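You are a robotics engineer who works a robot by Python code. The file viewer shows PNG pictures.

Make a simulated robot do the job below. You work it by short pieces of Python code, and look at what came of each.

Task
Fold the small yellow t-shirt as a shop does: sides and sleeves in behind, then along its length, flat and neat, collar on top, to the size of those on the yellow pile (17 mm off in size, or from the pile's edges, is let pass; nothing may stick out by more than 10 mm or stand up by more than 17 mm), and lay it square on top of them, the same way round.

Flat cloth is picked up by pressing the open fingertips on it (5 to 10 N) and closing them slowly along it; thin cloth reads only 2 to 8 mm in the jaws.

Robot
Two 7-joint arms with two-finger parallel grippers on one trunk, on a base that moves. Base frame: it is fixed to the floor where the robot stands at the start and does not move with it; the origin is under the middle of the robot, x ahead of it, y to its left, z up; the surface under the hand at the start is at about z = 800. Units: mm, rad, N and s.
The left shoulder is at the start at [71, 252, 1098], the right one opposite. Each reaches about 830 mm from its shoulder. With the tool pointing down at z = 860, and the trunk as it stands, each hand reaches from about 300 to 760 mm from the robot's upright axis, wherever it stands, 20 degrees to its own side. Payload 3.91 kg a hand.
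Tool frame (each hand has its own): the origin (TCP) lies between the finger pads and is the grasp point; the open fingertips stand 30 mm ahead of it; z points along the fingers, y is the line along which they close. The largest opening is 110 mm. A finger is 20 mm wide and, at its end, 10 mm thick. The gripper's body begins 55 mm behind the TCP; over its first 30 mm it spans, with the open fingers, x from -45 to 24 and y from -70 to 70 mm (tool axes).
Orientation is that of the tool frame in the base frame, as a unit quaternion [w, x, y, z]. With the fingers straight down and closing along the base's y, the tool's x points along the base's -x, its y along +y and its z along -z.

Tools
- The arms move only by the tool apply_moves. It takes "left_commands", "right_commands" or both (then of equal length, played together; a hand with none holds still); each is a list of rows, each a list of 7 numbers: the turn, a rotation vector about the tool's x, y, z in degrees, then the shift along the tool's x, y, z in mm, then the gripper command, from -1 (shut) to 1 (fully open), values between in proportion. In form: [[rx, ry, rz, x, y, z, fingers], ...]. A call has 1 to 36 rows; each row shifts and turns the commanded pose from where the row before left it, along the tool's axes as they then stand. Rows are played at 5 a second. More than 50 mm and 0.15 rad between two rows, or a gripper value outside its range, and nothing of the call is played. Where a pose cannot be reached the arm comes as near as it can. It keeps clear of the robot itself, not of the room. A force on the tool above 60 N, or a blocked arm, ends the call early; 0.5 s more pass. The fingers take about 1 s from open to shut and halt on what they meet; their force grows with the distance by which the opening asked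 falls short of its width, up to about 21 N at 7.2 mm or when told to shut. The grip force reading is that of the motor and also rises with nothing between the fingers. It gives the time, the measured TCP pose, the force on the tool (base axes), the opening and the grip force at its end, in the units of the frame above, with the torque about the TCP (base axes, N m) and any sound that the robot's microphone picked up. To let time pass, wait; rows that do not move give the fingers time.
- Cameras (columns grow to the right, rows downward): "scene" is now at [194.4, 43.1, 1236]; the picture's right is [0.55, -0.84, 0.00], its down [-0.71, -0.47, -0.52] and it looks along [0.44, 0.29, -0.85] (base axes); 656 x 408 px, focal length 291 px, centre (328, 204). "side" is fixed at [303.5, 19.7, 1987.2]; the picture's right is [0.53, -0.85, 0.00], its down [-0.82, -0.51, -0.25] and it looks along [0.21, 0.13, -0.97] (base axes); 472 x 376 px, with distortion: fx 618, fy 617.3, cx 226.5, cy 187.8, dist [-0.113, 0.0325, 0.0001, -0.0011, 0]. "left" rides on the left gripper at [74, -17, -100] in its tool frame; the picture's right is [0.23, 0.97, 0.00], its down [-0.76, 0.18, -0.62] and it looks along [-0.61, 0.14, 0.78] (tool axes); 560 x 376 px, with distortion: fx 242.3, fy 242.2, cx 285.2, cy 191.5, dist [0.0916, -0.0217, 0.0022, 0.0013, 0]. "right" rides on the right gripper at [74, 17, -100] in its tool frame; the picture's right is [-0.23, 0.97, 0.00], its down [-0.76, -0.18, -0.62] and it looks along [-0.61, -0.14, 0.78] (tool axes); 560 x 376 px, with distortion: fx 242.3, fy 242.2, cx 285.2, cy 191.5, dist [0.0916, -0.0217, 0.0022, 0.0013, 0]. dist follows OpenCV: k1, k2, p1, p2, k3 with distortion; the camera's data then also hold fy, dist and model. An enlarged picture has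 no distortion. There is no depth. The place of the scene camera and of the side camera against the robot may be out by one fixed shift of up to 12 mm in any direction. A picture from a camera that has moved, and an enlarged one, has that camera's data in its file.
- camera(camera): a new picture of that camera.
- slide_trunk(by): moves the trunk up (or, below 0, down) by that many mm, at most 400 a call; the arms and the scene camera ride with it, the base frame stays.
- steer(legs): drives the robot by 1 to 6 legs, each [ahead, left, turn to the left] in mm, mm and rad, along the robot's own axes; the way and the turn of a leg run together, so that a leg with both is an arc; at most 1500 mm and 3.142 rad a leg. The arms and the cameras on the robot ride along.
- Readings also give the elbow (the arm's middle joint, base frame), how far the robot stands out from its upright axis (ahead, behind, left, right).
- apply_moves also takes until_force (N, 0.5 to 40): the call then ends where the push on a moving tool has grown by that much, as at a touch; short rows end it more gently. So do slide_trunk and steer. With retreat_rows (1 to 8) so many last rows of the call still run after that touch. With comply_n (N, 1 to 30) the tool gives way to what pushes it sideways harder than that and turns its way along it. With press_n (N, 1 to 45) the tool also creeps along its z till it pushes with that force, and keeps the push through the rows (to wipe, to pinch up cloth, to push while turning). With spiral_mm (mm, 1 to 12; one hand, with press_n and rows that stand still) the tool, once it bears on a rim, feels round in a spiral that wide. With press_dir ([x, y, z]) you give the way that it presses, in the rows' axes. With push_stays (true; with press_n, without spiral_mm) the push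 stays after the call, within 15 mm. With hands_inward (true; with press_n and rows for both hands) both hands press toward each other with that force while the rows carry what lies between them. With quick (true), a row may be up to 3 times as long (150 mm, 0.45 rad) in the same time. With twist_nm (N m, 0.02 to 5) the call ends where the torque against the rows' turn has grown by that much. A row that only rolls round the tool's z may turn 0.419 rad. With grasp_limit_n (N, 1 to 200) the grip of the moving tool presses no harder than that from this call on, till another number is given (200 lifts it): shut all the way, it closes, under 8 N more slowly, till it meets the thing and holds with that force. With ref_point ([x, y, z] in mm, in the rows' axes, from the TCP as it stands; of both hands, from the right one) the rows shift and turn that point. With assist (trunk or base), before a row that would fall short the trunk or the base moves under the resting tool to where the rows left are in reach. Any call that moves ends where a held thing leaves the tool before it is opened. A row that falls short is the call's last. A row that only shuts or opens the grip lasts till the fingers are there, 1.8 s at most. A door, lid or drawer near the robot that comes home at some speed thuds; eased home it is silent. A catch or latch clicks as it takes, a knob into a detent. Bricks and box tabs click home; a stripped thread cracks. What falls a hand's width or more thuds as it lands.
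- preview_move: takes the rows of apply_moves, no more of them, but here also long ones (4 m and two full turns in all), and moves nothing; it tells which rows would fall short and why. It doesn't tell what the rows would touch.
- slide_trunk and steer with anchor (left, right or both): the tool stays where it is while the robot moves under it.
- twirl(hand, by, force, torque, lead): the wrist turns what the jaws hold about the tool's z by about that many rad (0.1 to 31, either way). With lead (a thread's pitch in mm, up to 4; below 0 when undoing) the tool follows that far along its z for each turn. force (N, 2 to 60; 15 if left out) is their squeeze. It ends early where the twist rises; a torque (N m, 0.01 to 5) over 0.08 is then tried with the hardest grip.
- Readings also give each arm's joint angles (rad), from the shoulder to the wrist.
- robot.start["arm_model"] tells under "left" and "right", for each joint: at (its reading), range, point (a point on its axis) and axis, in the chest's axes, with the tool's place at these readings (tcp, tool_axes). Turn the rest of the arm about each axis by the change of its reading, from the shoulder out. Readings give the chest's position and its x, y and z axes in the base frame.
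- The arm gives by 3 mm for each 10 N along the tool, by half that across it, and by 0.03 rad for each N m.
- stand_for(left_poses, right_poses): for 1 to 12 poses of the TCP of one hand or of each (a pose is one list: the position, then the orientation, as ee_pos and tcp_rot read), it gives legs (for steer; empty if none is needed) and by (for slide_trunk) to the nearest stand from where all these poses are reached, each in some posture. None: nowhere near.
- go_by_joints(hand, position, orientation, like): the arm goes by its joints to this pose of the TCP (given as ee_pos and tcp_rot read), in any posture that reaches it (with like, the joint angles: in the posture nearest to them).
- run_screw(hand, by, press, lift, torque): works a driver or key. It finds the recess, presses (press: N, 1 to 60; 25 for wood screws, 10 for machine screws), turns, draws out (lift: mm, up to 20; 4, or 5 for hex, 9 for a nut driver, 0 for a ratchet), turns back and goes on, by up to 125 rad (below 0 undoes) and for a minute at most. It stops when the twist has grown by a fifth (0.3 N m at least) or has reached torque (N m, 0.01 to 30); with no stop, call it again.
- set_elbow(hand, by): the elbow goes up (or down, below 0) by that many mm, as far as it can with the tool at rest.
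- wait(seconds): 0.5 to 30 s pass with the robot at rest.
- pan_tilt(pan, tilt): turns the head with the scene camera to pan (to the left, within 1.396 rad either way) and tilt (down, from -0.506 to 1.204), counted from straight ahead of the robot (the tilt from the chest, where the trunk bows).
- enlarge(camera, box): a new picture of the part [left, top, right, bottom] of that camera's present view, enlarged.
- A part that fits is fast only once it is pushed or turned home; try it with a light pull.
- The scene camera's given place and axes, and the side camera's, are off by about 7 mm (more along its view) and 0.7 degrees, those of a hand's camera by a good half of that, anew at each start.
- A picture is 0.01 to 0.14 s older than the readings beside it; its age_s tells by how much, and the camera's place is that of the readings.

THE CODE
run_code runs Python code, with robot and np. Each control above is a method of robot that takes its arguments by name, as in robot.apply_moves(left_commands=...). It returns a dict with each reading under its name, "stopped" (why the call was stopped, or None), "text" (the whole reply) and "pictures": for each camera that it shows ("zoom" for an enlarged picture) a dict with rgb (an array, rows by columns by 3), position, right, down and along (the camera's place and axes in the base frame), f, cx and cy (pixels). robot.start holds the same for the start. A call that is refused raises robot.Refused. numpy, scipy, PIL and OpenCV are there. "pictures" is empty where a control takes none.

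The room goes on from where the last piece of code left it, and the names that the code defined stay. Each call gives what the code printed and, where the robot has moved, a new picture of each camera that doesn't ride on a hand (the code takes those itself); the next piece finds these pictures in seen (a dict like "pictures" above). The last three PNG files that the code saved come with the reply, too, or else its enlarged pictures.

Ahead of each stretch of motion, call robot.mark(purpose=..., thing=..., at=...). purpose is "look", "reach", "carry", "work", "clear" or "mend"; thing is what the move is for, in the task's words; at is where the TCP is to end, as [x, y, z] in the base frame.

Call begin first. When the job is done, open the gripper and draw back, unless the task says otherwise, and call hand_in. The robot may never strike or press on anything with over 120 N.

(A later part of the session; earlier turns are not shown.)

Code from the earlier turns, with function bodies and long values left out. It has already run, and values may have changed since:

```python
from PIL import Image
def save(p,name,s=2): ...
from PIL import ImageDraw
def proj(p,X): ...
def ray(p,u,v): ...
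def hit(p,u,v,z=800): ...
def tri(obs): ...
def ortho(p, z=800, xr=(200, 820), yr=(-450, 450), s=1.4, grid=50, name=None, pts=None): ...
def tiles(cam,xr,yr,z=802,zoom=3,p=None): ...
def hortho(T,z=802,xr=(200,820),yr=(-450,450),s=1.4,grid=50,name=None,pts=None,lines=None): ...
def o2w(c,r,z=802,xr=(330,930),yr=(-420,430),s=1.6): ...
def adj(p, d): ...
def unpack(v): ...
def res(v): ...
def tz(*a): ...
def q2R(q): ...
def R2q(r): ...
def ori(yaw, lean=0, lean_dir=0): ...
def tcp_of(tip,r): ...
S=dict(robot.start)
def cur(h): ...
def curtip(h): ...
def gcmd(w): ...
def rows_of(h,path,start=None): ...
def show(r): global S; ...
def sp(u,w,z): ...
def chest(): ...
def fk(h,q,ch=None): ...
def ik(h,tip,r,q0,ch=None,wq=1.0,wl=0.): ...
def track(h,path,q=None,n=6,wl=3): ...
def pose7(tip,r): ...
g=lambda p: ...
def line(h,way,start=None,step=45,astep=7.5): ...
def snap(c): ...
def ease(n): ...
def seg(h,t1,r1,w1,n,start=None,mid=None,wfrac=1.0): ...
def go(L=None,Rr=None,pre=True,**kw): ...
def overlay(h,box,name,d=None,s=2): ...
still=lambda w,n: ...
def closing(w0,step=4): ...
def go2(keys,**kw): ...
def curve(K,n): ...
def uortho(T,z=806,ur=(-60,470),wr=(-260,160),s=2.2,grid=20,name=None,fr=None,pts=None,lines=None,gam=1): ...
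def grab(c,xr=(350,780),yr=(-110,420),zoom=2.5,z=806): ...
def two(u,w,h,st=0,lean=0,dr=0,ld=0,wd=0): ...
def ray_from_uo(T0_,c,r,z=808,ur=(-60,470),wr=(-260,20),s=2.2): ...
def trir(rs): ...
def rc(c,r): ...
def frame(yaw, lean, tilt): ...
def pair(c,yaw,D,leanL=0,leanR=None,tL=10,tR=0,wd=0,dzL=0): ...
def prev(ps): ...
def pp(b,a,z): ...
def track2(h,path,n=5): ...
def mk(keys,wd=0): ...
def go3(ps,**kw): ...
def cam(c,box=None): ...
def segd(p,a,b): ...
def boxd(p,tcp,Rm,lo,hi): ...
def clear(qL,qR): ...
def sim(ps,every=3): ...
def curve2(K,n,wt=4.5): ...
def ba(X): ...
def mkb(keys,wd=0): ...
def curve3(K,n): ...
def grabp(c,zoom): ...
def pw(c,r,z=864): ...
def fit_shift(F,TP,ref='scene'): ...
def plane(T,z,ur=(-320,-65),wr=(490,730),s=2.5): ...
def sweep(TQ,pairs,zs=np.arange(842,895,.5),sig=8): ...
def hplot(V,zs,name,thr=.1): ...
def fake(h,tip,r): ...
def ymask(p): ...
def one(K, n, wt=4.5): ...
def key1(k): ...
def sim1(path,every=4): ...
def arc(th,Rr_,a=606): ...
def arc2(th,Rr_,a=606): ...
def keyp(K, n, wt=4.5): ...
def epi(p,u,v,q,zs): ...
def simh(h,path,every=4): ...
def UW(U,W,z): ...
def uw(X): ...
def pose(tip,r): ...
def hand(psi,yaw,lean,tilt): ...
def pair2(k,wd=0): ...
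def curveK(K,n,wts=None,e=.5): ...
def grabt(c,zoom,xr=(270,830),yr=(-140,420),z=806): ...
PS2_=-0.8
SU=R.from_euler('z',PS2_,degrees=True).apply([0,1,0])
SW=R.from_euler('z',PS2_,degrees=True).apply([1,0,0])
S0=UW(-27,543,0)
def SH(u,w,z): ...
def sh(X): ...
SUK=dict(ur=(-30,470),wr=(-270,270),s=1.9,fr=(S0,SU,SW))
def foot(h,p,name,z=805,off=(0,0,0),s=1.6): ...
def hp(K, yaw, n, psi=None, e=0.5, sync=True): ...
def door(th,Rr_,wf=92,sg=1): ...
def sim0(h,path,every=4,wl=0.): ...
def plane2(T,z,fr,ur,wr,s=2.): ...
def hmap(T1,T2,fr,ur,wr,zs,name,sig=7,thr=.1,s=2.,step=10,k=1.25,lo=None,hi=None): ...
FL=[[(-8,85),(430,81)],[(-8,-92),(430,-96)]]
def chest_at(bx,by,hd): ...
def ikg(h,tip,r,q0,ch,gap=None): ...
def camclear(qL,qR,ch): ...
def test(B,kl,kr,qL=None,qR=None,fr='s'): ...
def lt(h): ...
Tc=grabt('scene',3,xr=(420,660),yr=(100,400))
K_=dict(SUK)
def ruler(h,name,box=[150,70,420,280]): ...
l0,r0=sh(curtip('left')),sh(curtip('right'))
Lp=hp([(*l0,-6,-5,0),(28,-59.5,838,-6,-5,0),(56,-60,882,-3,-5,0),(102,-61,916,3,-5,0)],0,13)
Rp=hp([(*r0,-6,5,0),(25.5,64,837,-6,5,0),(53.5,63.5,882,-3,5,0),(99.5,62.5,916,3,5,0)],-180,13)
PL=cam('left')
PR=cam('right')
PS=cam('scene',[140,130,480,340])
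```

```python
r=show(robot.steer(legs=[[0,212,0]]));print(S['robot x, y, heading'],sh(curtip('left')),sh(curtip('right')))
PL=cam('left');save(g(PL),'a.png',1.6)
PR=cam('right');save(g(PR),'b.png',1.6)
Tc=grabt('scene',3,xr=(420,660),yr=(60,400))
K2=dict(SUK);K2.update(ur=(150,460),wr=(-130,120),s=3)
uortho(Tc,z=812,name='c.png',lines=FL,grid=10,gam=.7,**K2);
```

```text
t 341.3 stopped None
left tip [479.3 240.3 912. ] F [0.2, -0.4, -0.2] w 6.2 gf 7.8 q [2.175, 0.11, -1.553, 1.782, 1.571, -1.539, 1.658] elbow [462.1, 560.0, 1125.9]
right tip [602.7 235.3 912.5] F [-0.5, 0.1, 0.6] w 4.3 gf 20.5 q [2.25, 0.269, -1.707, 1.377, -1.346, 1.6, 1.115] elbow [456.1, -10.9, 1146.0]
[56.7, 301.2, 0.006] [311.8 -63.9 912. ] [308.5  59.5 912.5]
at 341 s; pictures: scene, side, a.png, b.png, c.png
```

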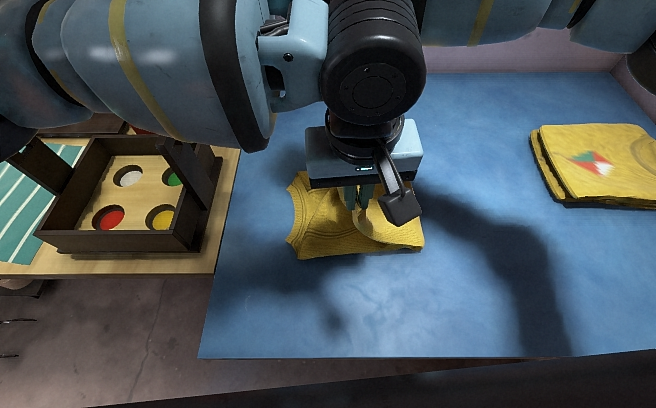

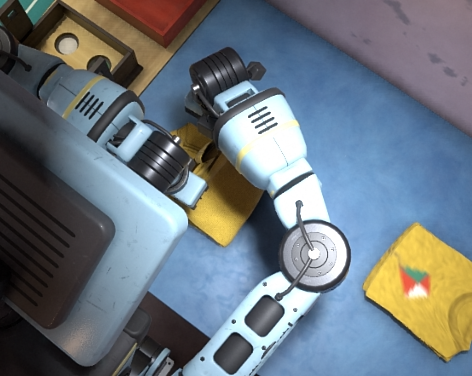

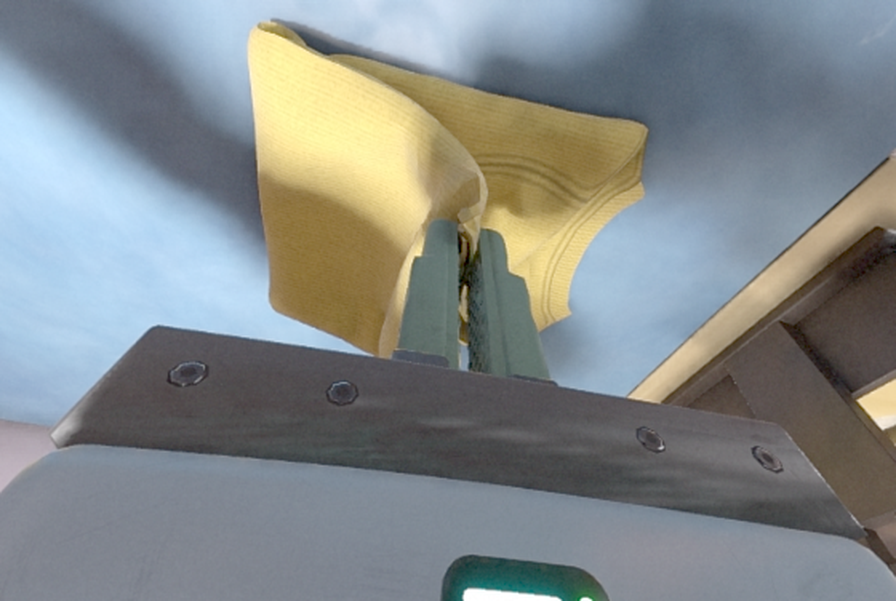

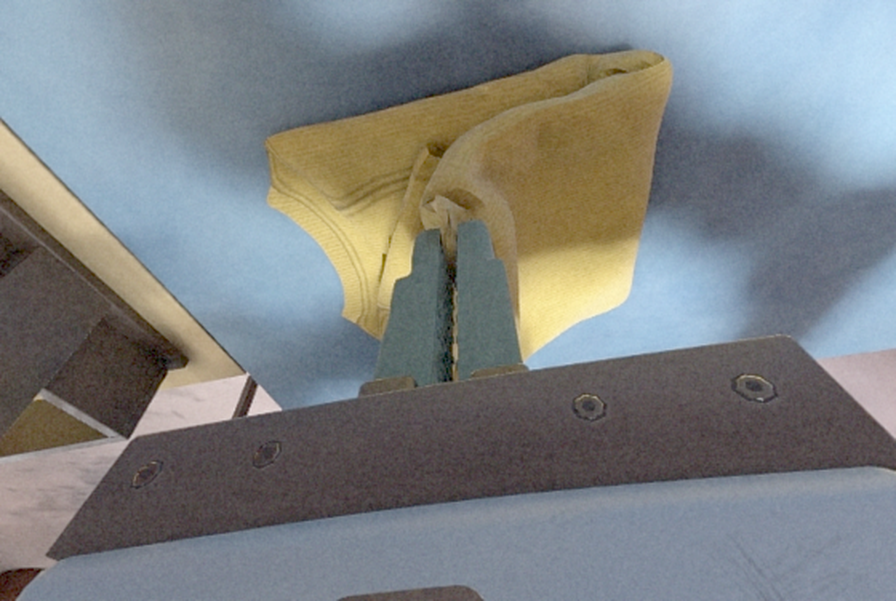

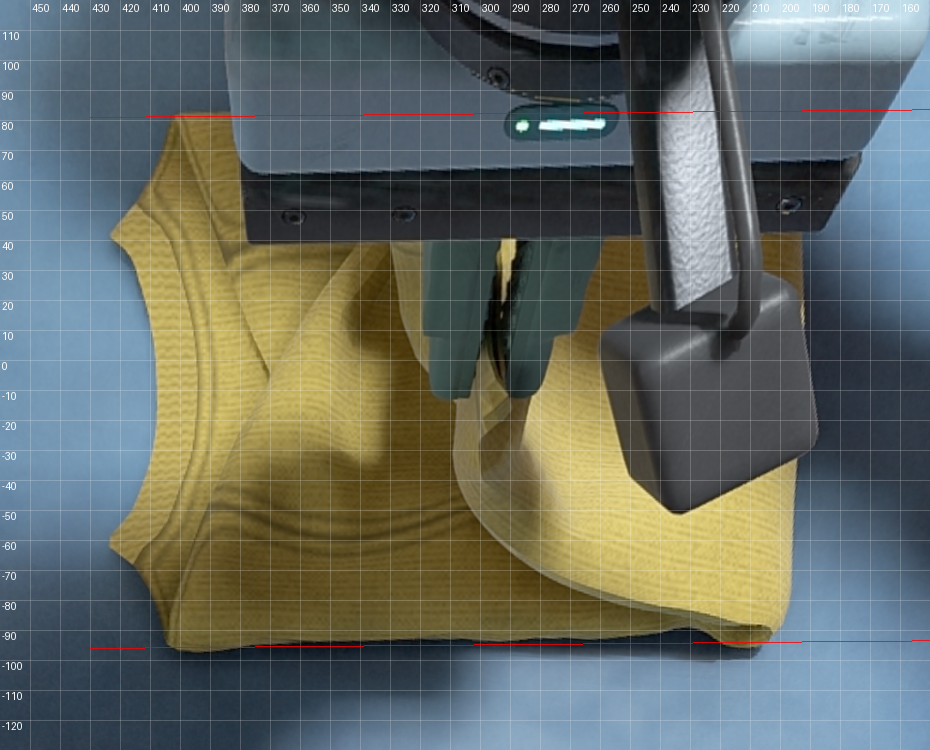

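```python
l0,r0=sh(curtip('left')),sh(curtip('right'))
Lp=hp([(*l0,3,-5,0),(339,-66,892,13,-5,0),(360,-68,864,23,-5,0),(372,-69,836,30,-5,0)],0,12)
Rp=hp([(*r0,3,5,0),(337,57.5,892,13,5,0),(358,55.5,864,23,5,0),(370,54.5,836,30,5,0)],-180,12)
sim(list(zip(Lp,Rp)),4)
q,e=ik('left',Lp[-1][0],Lp[-1][1],np.array(S['left_joint angles']));print([p.round(0) for p in fk('left',q)[2][3:]])
r=go(Lp,Rp)
PL=cam('left',[80,0,520,290]);save(g(PL),'a.png',1.6)
PR=cam('right',[60,0,500,290]);save(g(PR),'b.png',1.6)
Tc=grabt('scene',3,xr=(420,660),yr=(60,400))
uortho(Tc,z=815,name='c.png',lines=FL,grid=10,gam=.7,**K2);
```

```text
3 [478. 265. 895.] [601. 261. 895.] camL,camR,wall,elbow 135 159 483 [ 461.   45. 1150.] err 0.0 0.0 qR [ 2.27  0.1  -1.82  1.25 -1.34  1.64  1.14]
7 [476. 290. 861.] [599. 287. 861.] camL,camR,wall,elbow 128 159 561 [ 454.  124. 1131.] err 0.0 0.0 qR [ 2.23 -0.15 -1.96  1.01 -1.34  1.72  1.12]
11 [475. 301. 836.] [598. 297. 836.] camL,camR,wall,elbow 119 159 601 [ 444.  165. 1104.] err 0.0 0.0 qR [ 2.15 -0.28 -2.02  0.83 -1.38  1.78  1.08]
[array([ 413.,  716., 1032.]), array([ 447.,  619., 1025.]), array([ 457.,  410., 1026.]), array([462., 383., 978.])]
t 344.0 stopped None
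left tip [475.5 301.6 835.4] F [0.3, 0.1, 0.0] w 6.2 gf 7.2 q [1.859, 0.6, -1.553, 2.124, 1.285, -1.051, 1.545] elbow [413.3, 715.9, 1030.9]
right tip [598.9 297.9 836.2] F [-0.3, -1.1, 1.3] w 4.3 gf 21.4 q [2.121, -0.258, -1.939, 0.829, -1.463, 1.815, 1.089] elbow [445.0, 161.1, 1096.2]
at 344 s; pictures: scene, side, a.png, b.png, c.png
```

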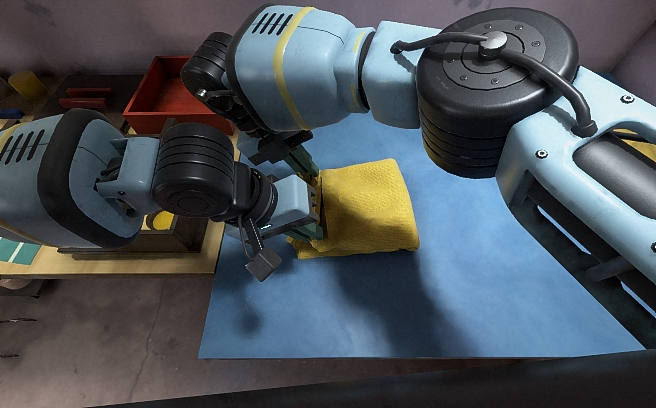

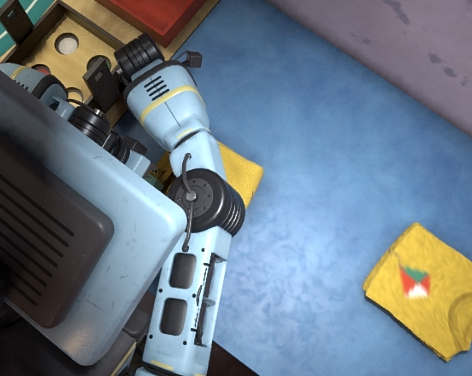

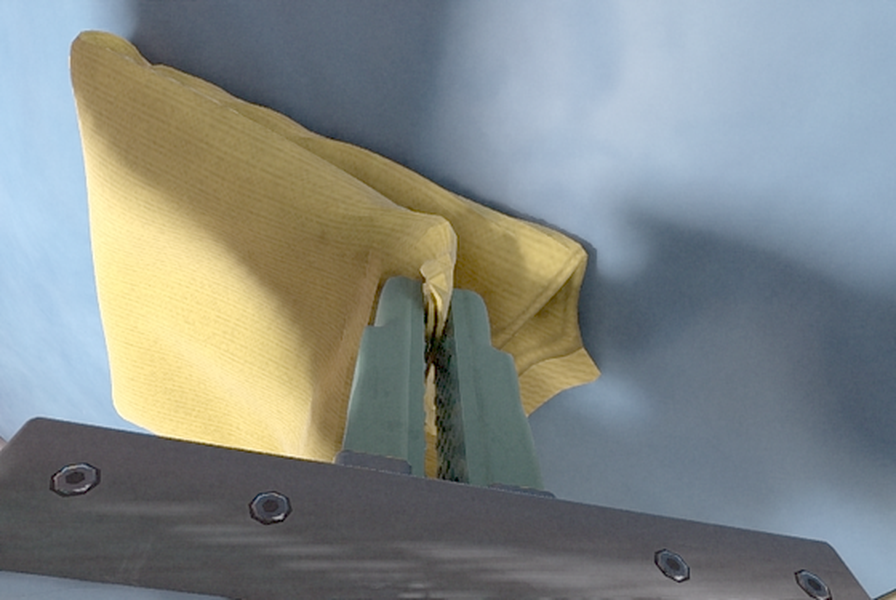

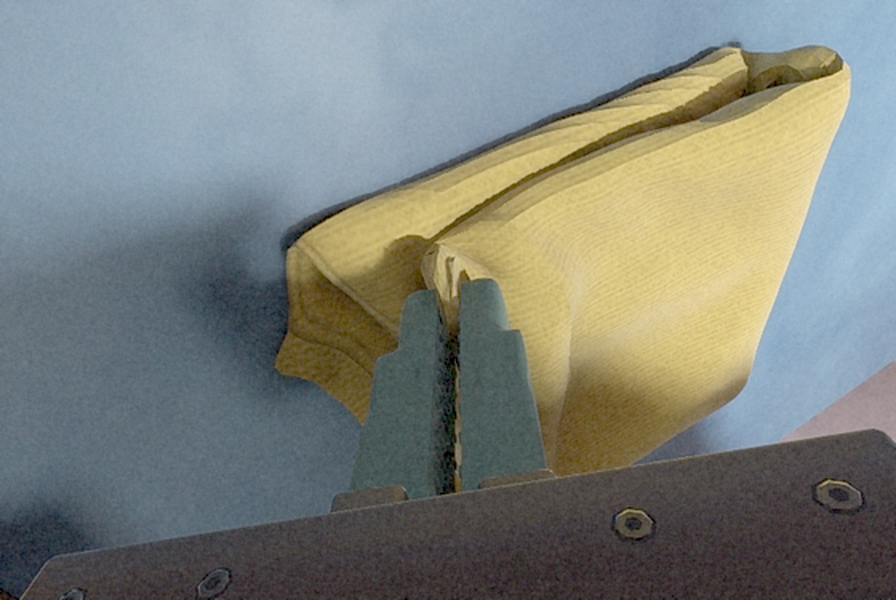

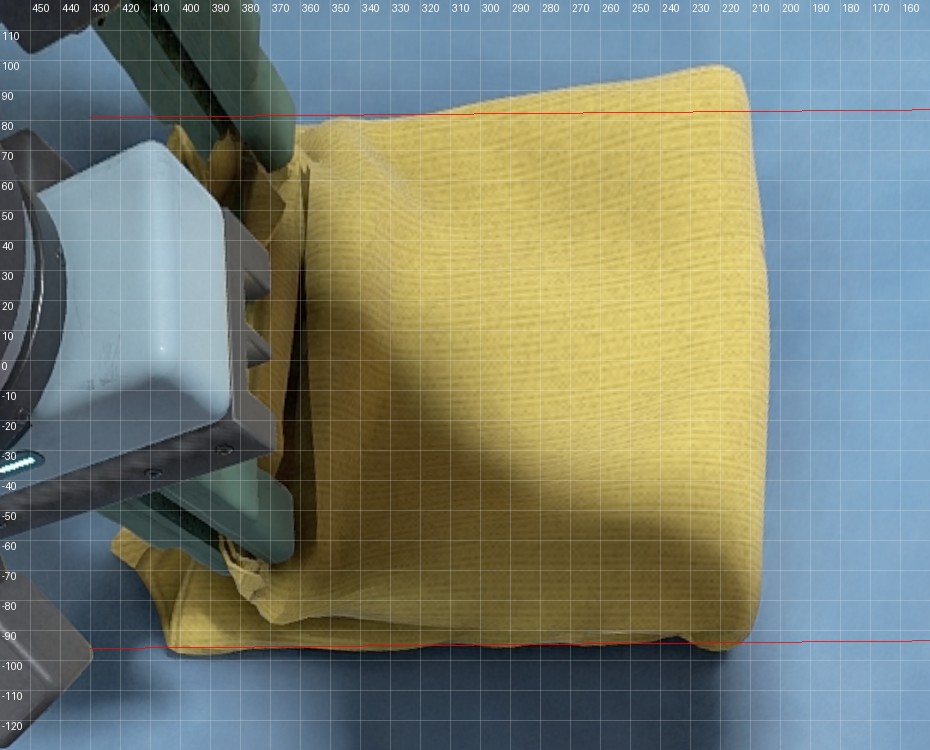

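```python
TL=grabt('left',2,xr=(420,660),yr=(100,380),z=825);TR=grabt('right',2,xr=(420,660),yr=(100,380),z=825);Ts=grabt('side',3,xr=(420,660),yr=(100,380),z=825)
K3=dict(SUK);K3.update(ur=(180,440),wr=(-120,110),s=2.2)
ims=[]
for T,z in((TL,822),(TR,822),(Ts,825),(Tc,830)):
    uortho(T,z=z,name='t.png',lines=FL,grid=20,gam=.7,**K3);ims.append(Image.open('t.png').copy())
W_,H_=ims[0].size;I=Image.new('RGB',(2*W_,2*H_))
for i,m in enumerate(ims): I.paste(m,((i%2)*W_,(i//2)*H_))
I.save('a.png')
hmap(TL,TR,(S0,SU,SW),(180,440),(-120,110),np.arange(800,856,1.),'b.png',k=1.8);
```

```text
at 344 s; pictures: t.png, a.png, b.png
```

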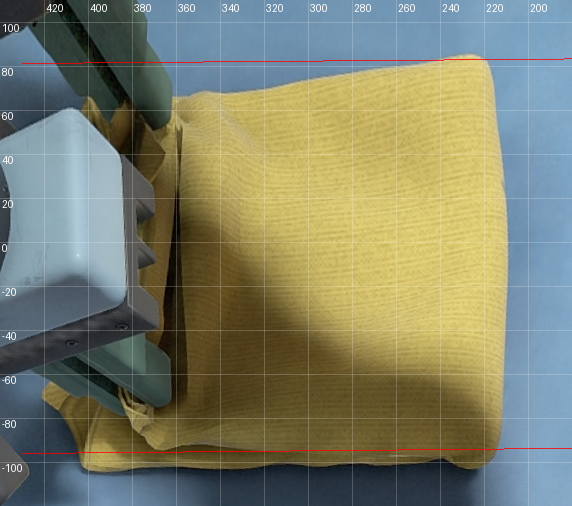

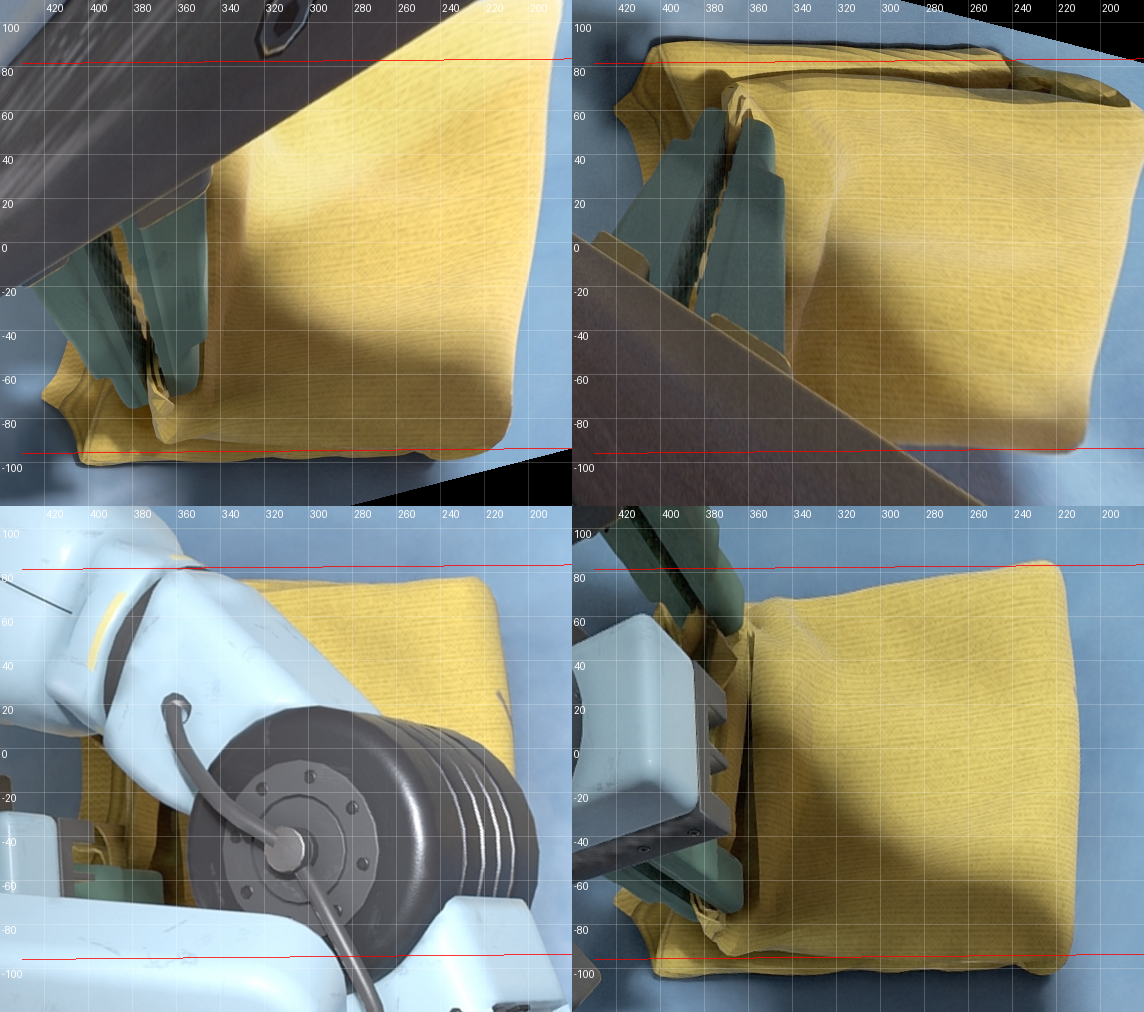

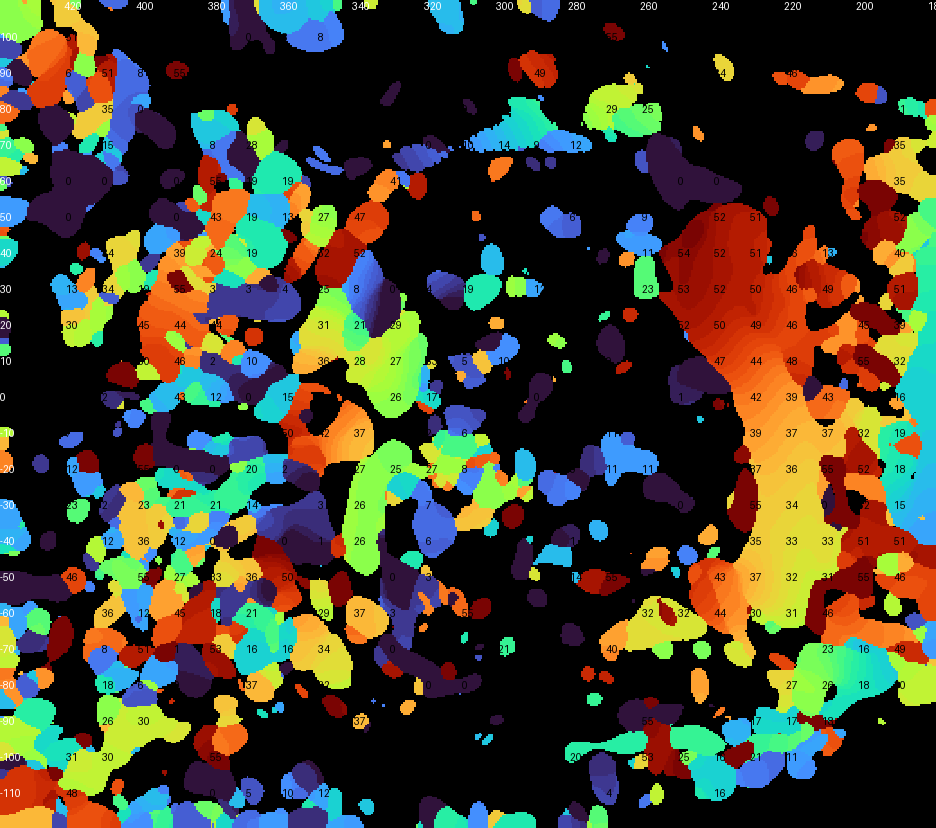

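```python
l0,r0=sh(curtip('left')),sh(curtip('right'))
Lp=hp([(*l0,30,-5,12),(376,-69,838,27,-5,24),(385,-74,842,19,-5,45),(390,-79,840,14,-4,55)],0,10,e=.3)
Rp=hp([(*r0,30,5,12),(373,54.5,839,27,5,24),(383,58,843,19,5,45),(389,62,840,14,4,55)],-180,10,e=.3)
robot.mark(purpose='reach',thing='small yellow t-shirt: both shoulders, through all layers',at=[float(x) for x in tcp_of(Lp[-1][0],Lp[-1][1])])
r=go(Lp,Rp)
PL=cam('left',[60,0,500,290]);foot('left',PL,'a.png',z=808)
PR=cam('right',[60,0,500,290]);foot('right',PR,'b.png',z=808)
Tc=grabt('scene',3,xr=(420,660),yr=(60,400))
uortho(Tc,z=815,name='c.png',lines=FL,grid=10,gam=.7,**K2);
```

```text
t 346.4 stopped None
left tip [465.3 319.  841. ] F [0.4, 0.1, 0.0] w 55.1 gf 0.1 q [1.974, 0.483, -1.592, 2.105, 1.358, -1.314, 1.625] elbow [434.9, 681.0, 1060.8]
right tip [606.  315.6 839.9] F [-0.5, -0.3, 0.6] w 55.6 gf 0.1 q [2.138, -0.106, -1.824, 1.012, -1.438, 1.634, 1.127] elbow [457.9, 113.0, 1106.1]
at 346 s; pictures: scene, side, a.png, b.png, c.png
```

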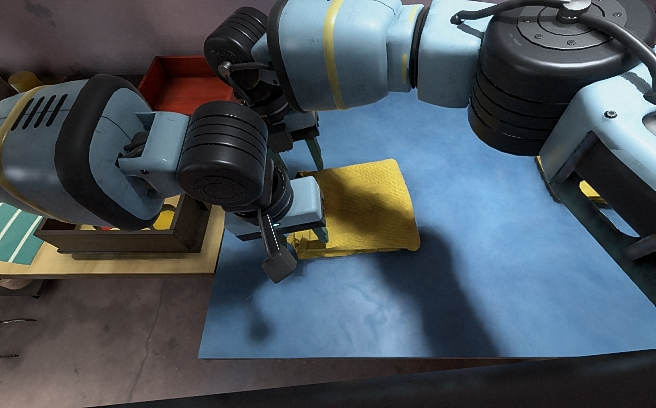

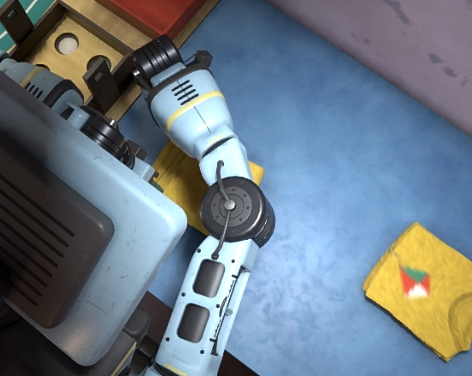

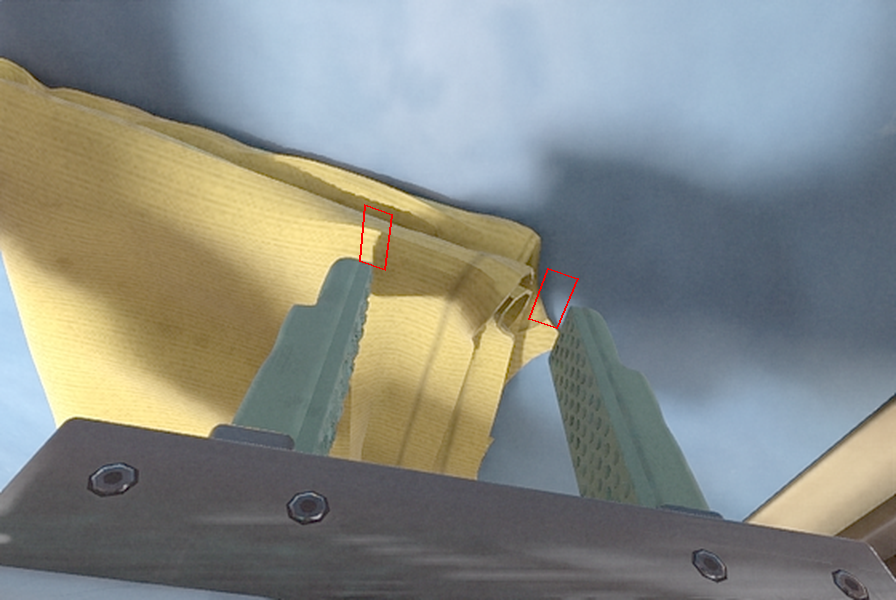

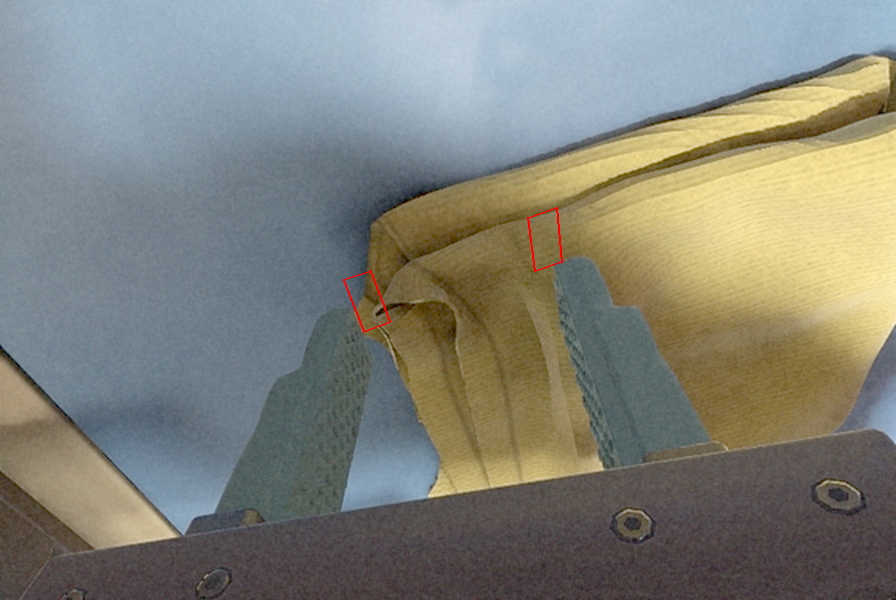

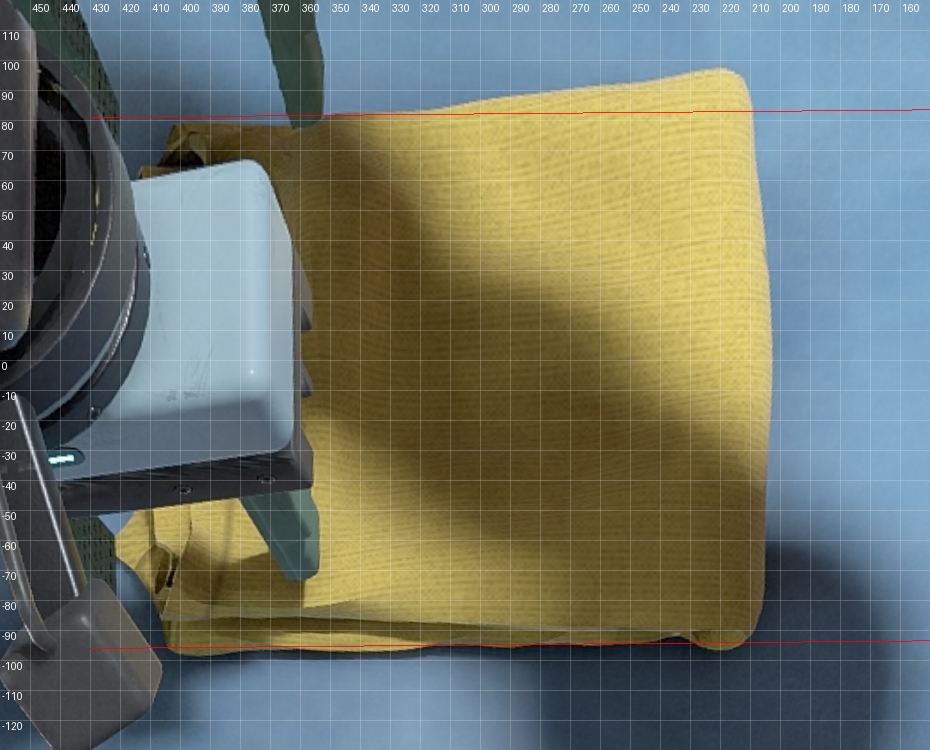

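```python
PRf=cam('right',[380,0,560,120]);save(g(PRf),'a.png',1.6)
PLf=cam('left',[0,0,200,134]);save(g(PLf),'b.png',1.6)
TL=grabt('left',2,xr=(420,660),yr=(100,380),z=825);TR=grabt('right',2,xr=(420,660),yr=(100,380),z=825)
K4=dict(SUK);K4.update(ur=(330,450),wr=(-115,105),s=4)
ims=[]
for T,z in((TL,808),(TR,808)):
    uortho(T,z=z,name='t.png',lines=FL,grid=10,gam=.55,**K4);ims.append(Image.open('t.png').copy())
W_,H_=ims[0].size;I=Image.new('RGB',(2*W_,H_))
for i,m in enumerate(ims): I.paste(m,(i*W_,0))
I.save('c.png');save(g(PRf),'a.png',1.6);save(g(PLf),'b.png',1.6)
```

```text
at 346 s; pictures: c.png, a.png, b.png
```

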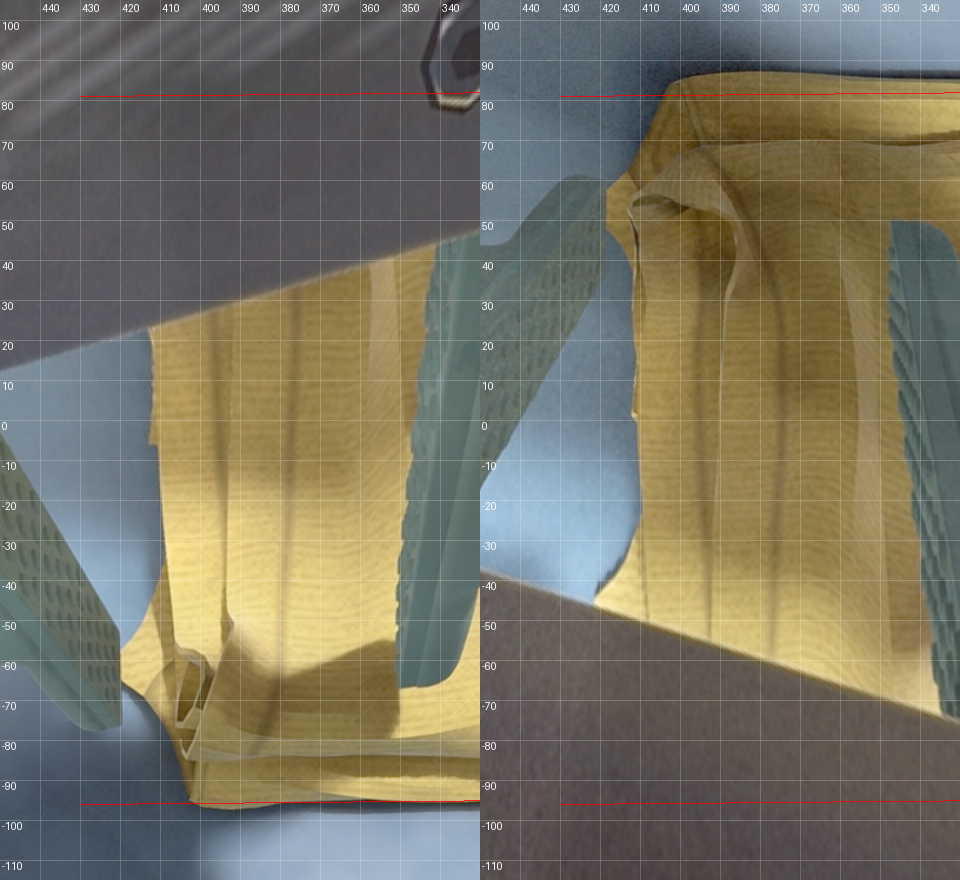

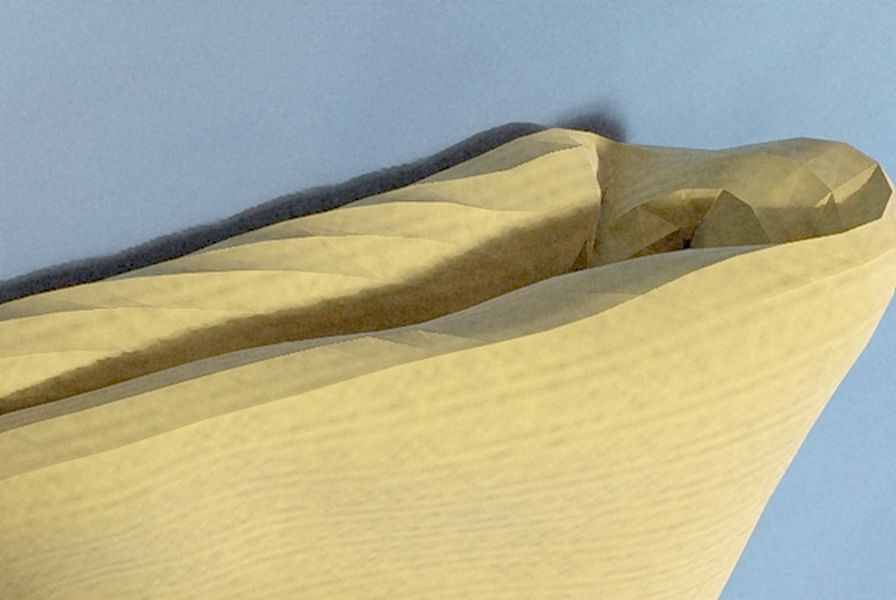

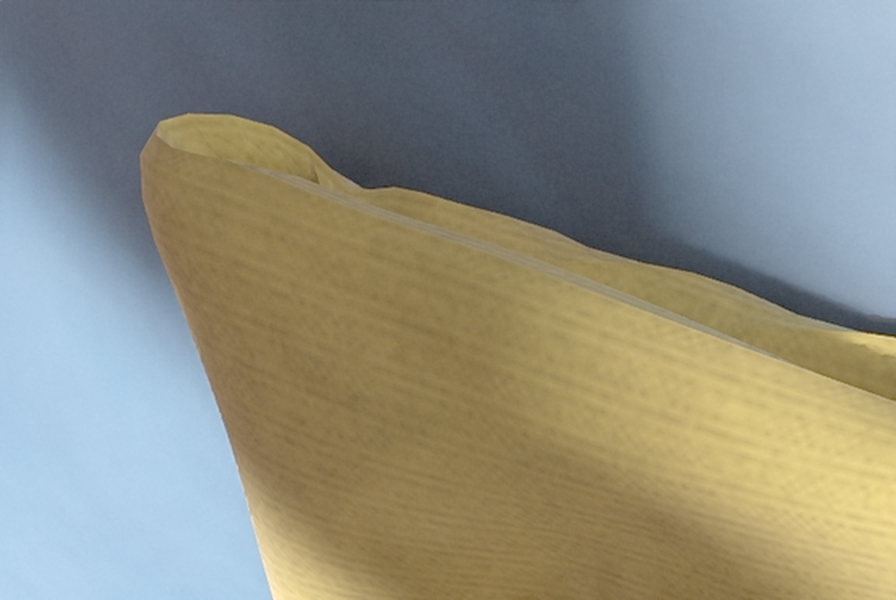

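```python
Tc5=grabt('scene',5,xr=(430,650),yr=(120,350),z=830);Ts=grabt('side',5,xr=(430,650),yr=(120,350),z=830)
TL=grabt('left',3,xr=(430,650),yr=(120,350),z=830);TR=grabt('right',3,xr=(430,650),yr=(120,350),z=830)
hmap(TR,Tc5,(S0,SU,SW),(190,420),(-110,100),np.arange(810,866,1.),'a.png',k=1.9,sig=10,thr=.05);
hmap(TL,Tc5,(S0,SU,SW),(190,420),(-110,100),np.arange(810,866,1.),'b.png',k=1.9,sig=10,thr=.05);
hmap(TL,TR,(S0,SU,SW),(190,420),(-110,100),np.arange(810,866,1.),'c.png',k=1.9,sig=10,thr=.05);
```

```text
at 346 s; pictures: a.png, b.png, c.png
```

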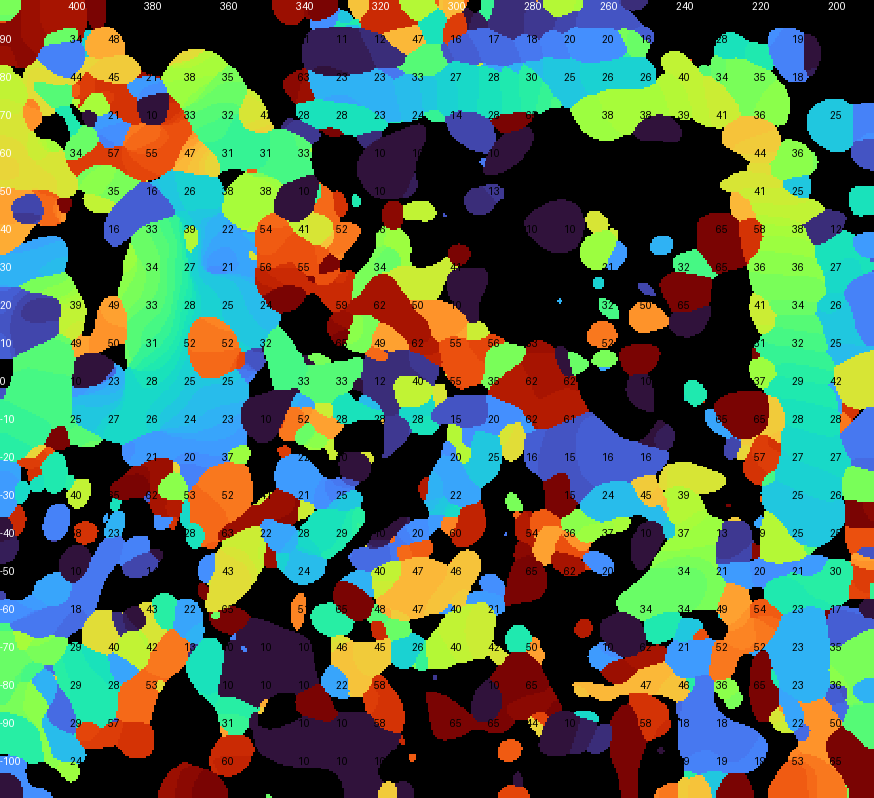

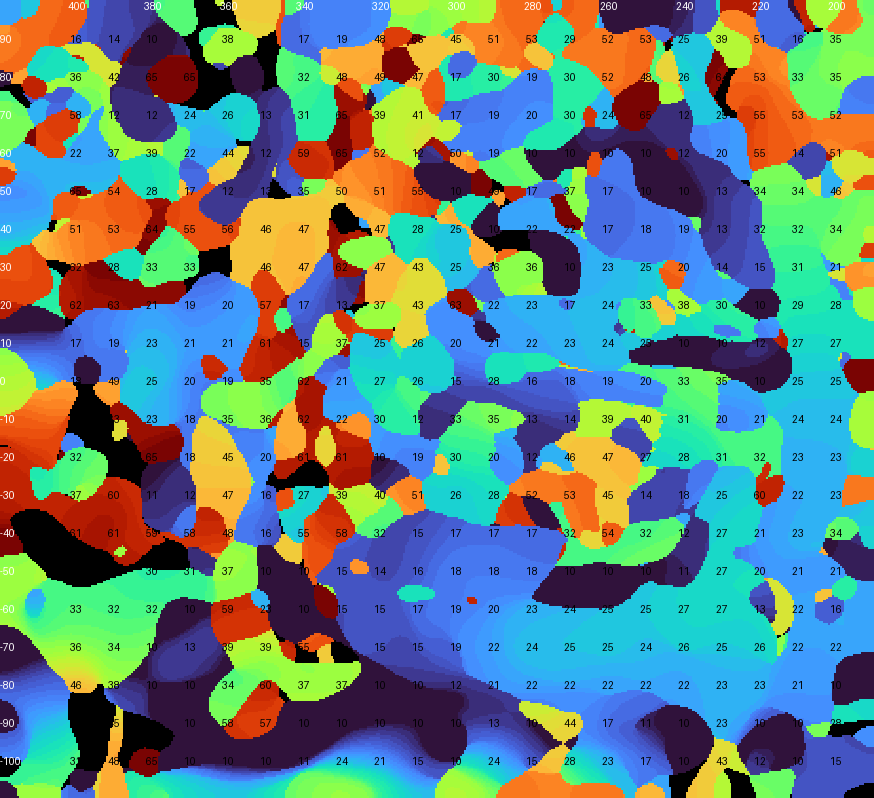

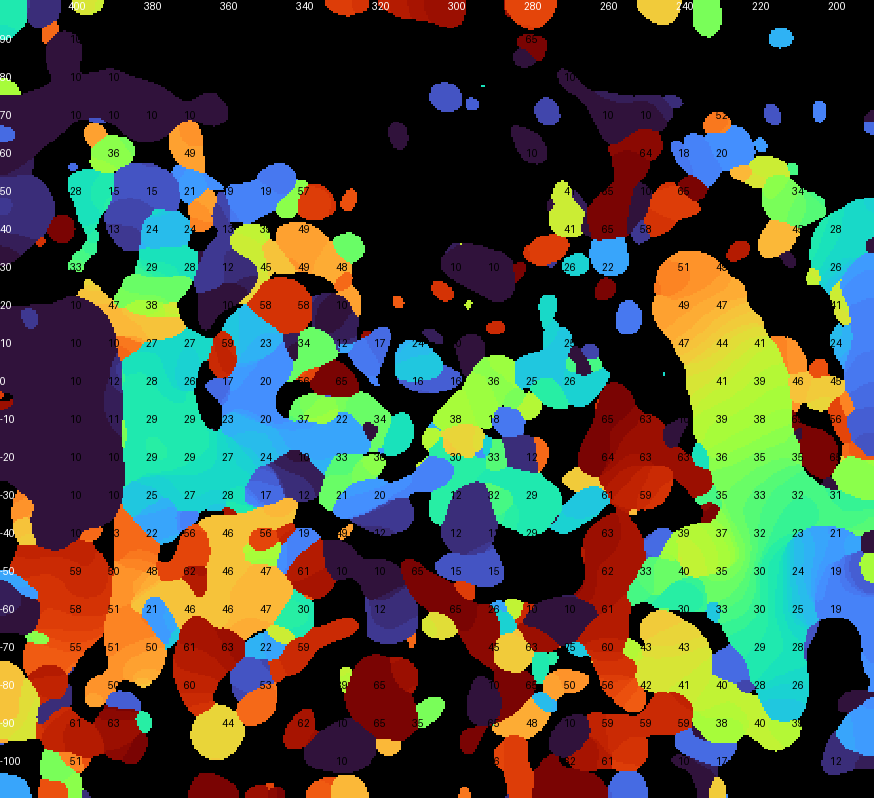

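```python
l0,r0=sh(curtip('left')),sh(curtip('right'))
Lp=hp([(*l0,14,-4,55),(394,-79,822,13,-3,55)],0,4);Rp=hp([(*r0,14,4,55),(394.5,66,822,13,3,55)],-180,4)
robot.mark(purpose='reach',thing='small yellow t-shirt: pinch both shoulders through all layers',at=[float(x) for x in tcp_of(SH(392,-79,811),Lp[-1][1])])
r=go(Lp,Rp,pre=False)
r=show(robot.apply_moves(left_commands=still(55,9),right_commands=still(55,9),press_n=8))
print(sh(curtip('left')),sh(curtip('right')),S['left_wrist_torque'],S['right_wrist_torque'])
PL=cam('left',[150,50,420,230]);save(g(PL),'a.png',1.6);PR=cam('right',[150,50,420,230]);save(g(PR),'b.png',1.6)
PS=cam('scene',[260,170,410,270]);save(g(PS),'c.png',1.4)
```

```text
t 347.7 stopped None
left tip [464.9 322.8 821.6] F [-0.1, 0.0, 0.1] w 55.1 gf 0.0 q [1.944, 0.48, -1.616, 2.077, 1.346, -1.309, 1.597] elbow [434.9, 679.8, 1050.8]
right tip [610.1 321.9 821.6] F [-0.4, -0.3, 0.5] w 55.6 gf 0.1 q [2.108, -0.117, -1.833, 0.991, -1.464, 1.587, 1.117] elbow [457.9, 117.0, 1095.0]
t 349.6 stopped None
left tip [465.3 320.1 811.3] F [0.5, 1.5, 6.9] w 55.1 gf 0.1 q [1.927, 0.466, -1.628, 2.061, 1.321, -1.306, 1.6] elbow [435.0, 675.9, 1044.9]
right tip [609.8 319.  811.1] F [-0.9, 0.5, 7.5] w 55.4 gf 0.1 q [2.093, -0.105, -1.84, 1.005, -1.477, 1.564, 1.121] elbow [459.0, 113.1, 1090.1]
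[391.4 -79.1 811.3] [392.3  65.4 811.1] [0.18, 0.03, -0.03] [0.23, -0.11, 0.04]
at 350 s; pictures: scene, side, a.png, b.png, c.png
```

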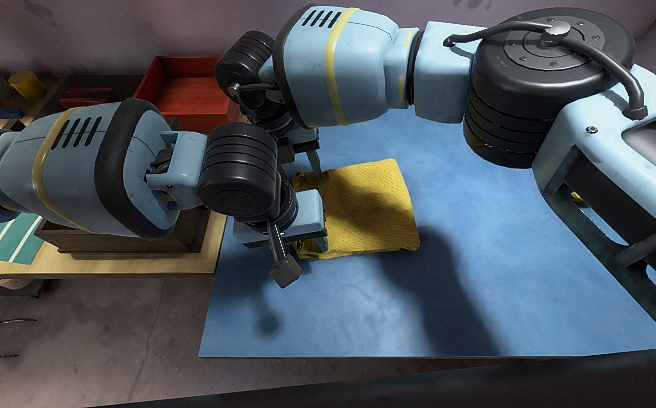

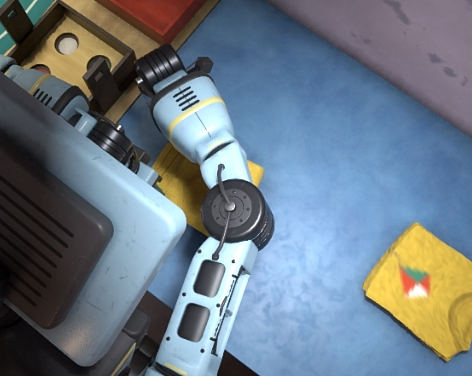

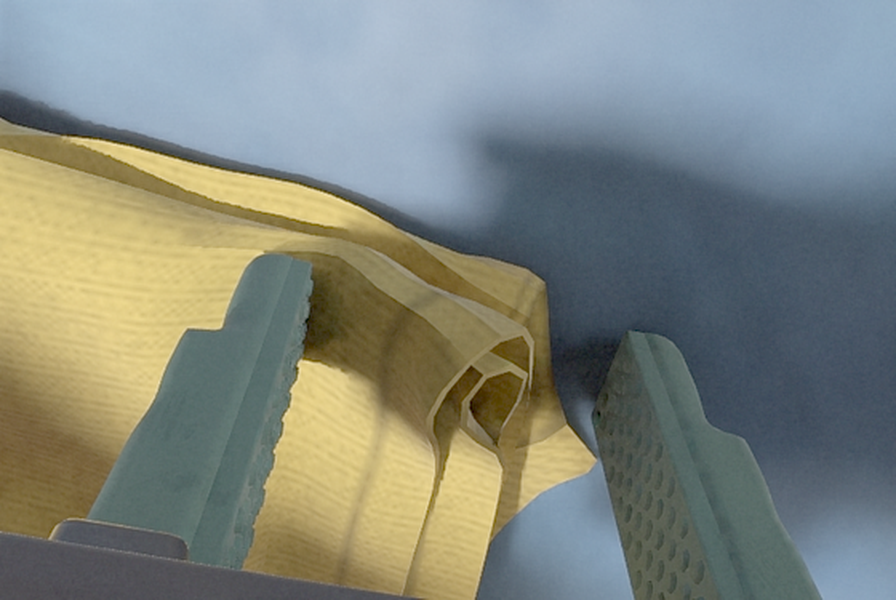

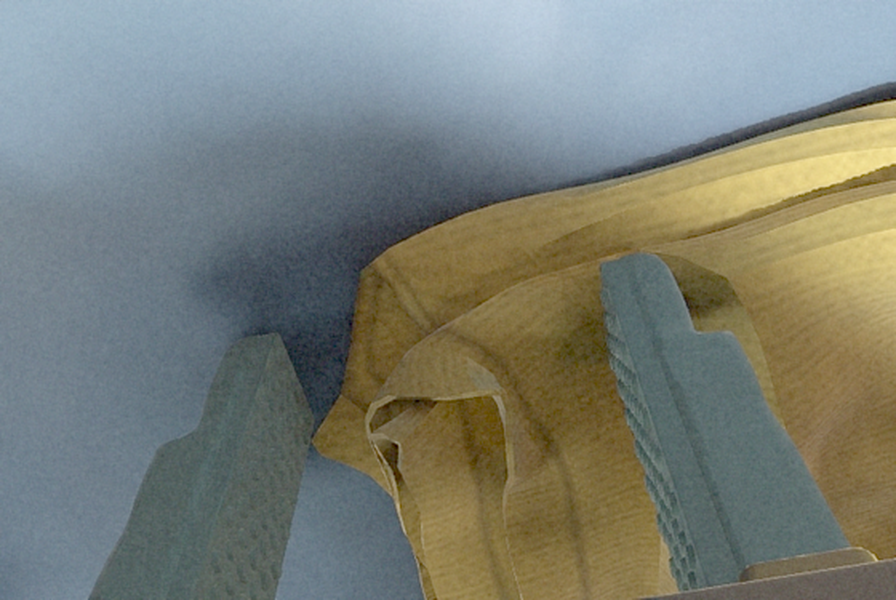

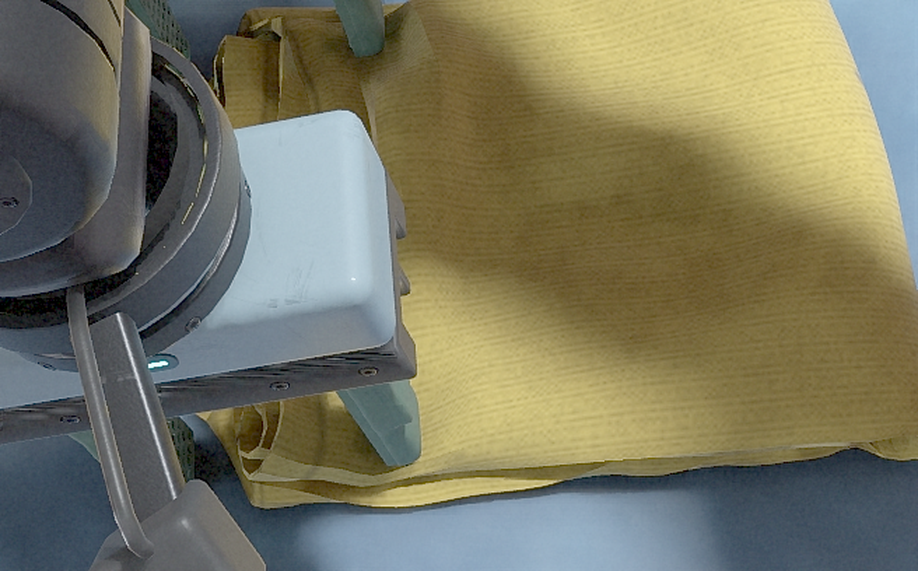

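```python
l0,r0=sh(curtip('left')),sh(curtip('right'))
wv=[55,55]+[w for w in range(51,14,-4) for _ in(0,1)]
wsm=np.r_[55,55,np.linspace(53,15,len(wv)-2)]
ln=np.interp(np.arange(len(wv)),[0,1,3,5,8,12,16,21],[12,11,9.5,9.2,9.5,10.5,12.5,15.5])
def scoop(p0,yaw,tl):
    zt=p0[2]-34.5*np.sin(np.radians(13))
    P=[(SH(p0[0],p0[1],zt+(w/2+7)*np.sin(np.radians(a))),hand(PS2_,yaw,a,tl),c) for w,a,c in zip(wsm,ln,wv)]
    return P+[(P[-1][0],P[-1][1],0)]*3
Lp,Rp=scoop(l0,0,-3),scoop(r0,-180,3)
def clean(rows): return [[0 if abs(x)<1e-7 else x for x in r_[:6]]+[r_[6]] for r_ in rows]
r=show(robot.apply_moves(left_commands=clean(rows_of('left',Lp)),right_commands=clean(rows_of('right',Rp)),press_n=8))
print(sh(curtip('left')),sh(curtip('right')),S['left_wrist_torque'],S['right_wrist_torque'])
ruler('left','a.png',[180,70,390,210]);ruler('right','b.png',[180,70,390,210])
PS=cam('scene',[260,150,440,270]);save(g(PS),'c.png',1.4)
```

```text
t 355.2 stopped None
left tip [465.5 318.7 809.6] F [-0.4, -1.6, 8.6] w 7.8 gf 16.4 q [1.894, 0.504, -1.609, 2.079, 1.3, -1.253, 1.58] elbow [428.0, 687.9, 1037.0]
right tip [610.  317.9 808.7] F [-0.7, -1.6, 9.3] w 6.8 gf 15.5 q [2.082, -0.155, -1.861, 0.932, -1.482, 1.607, 1.103] elbow [455.1, 129.1, 1085.9]
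[389.9 -78.7 809.6] [391.2  65.7 808.7] [-0.17, -0.03, -0.04] [-0.08, 0.01, 0.01]
at 355 s; pictures: scene, side, a.png, b.png, c.png
```

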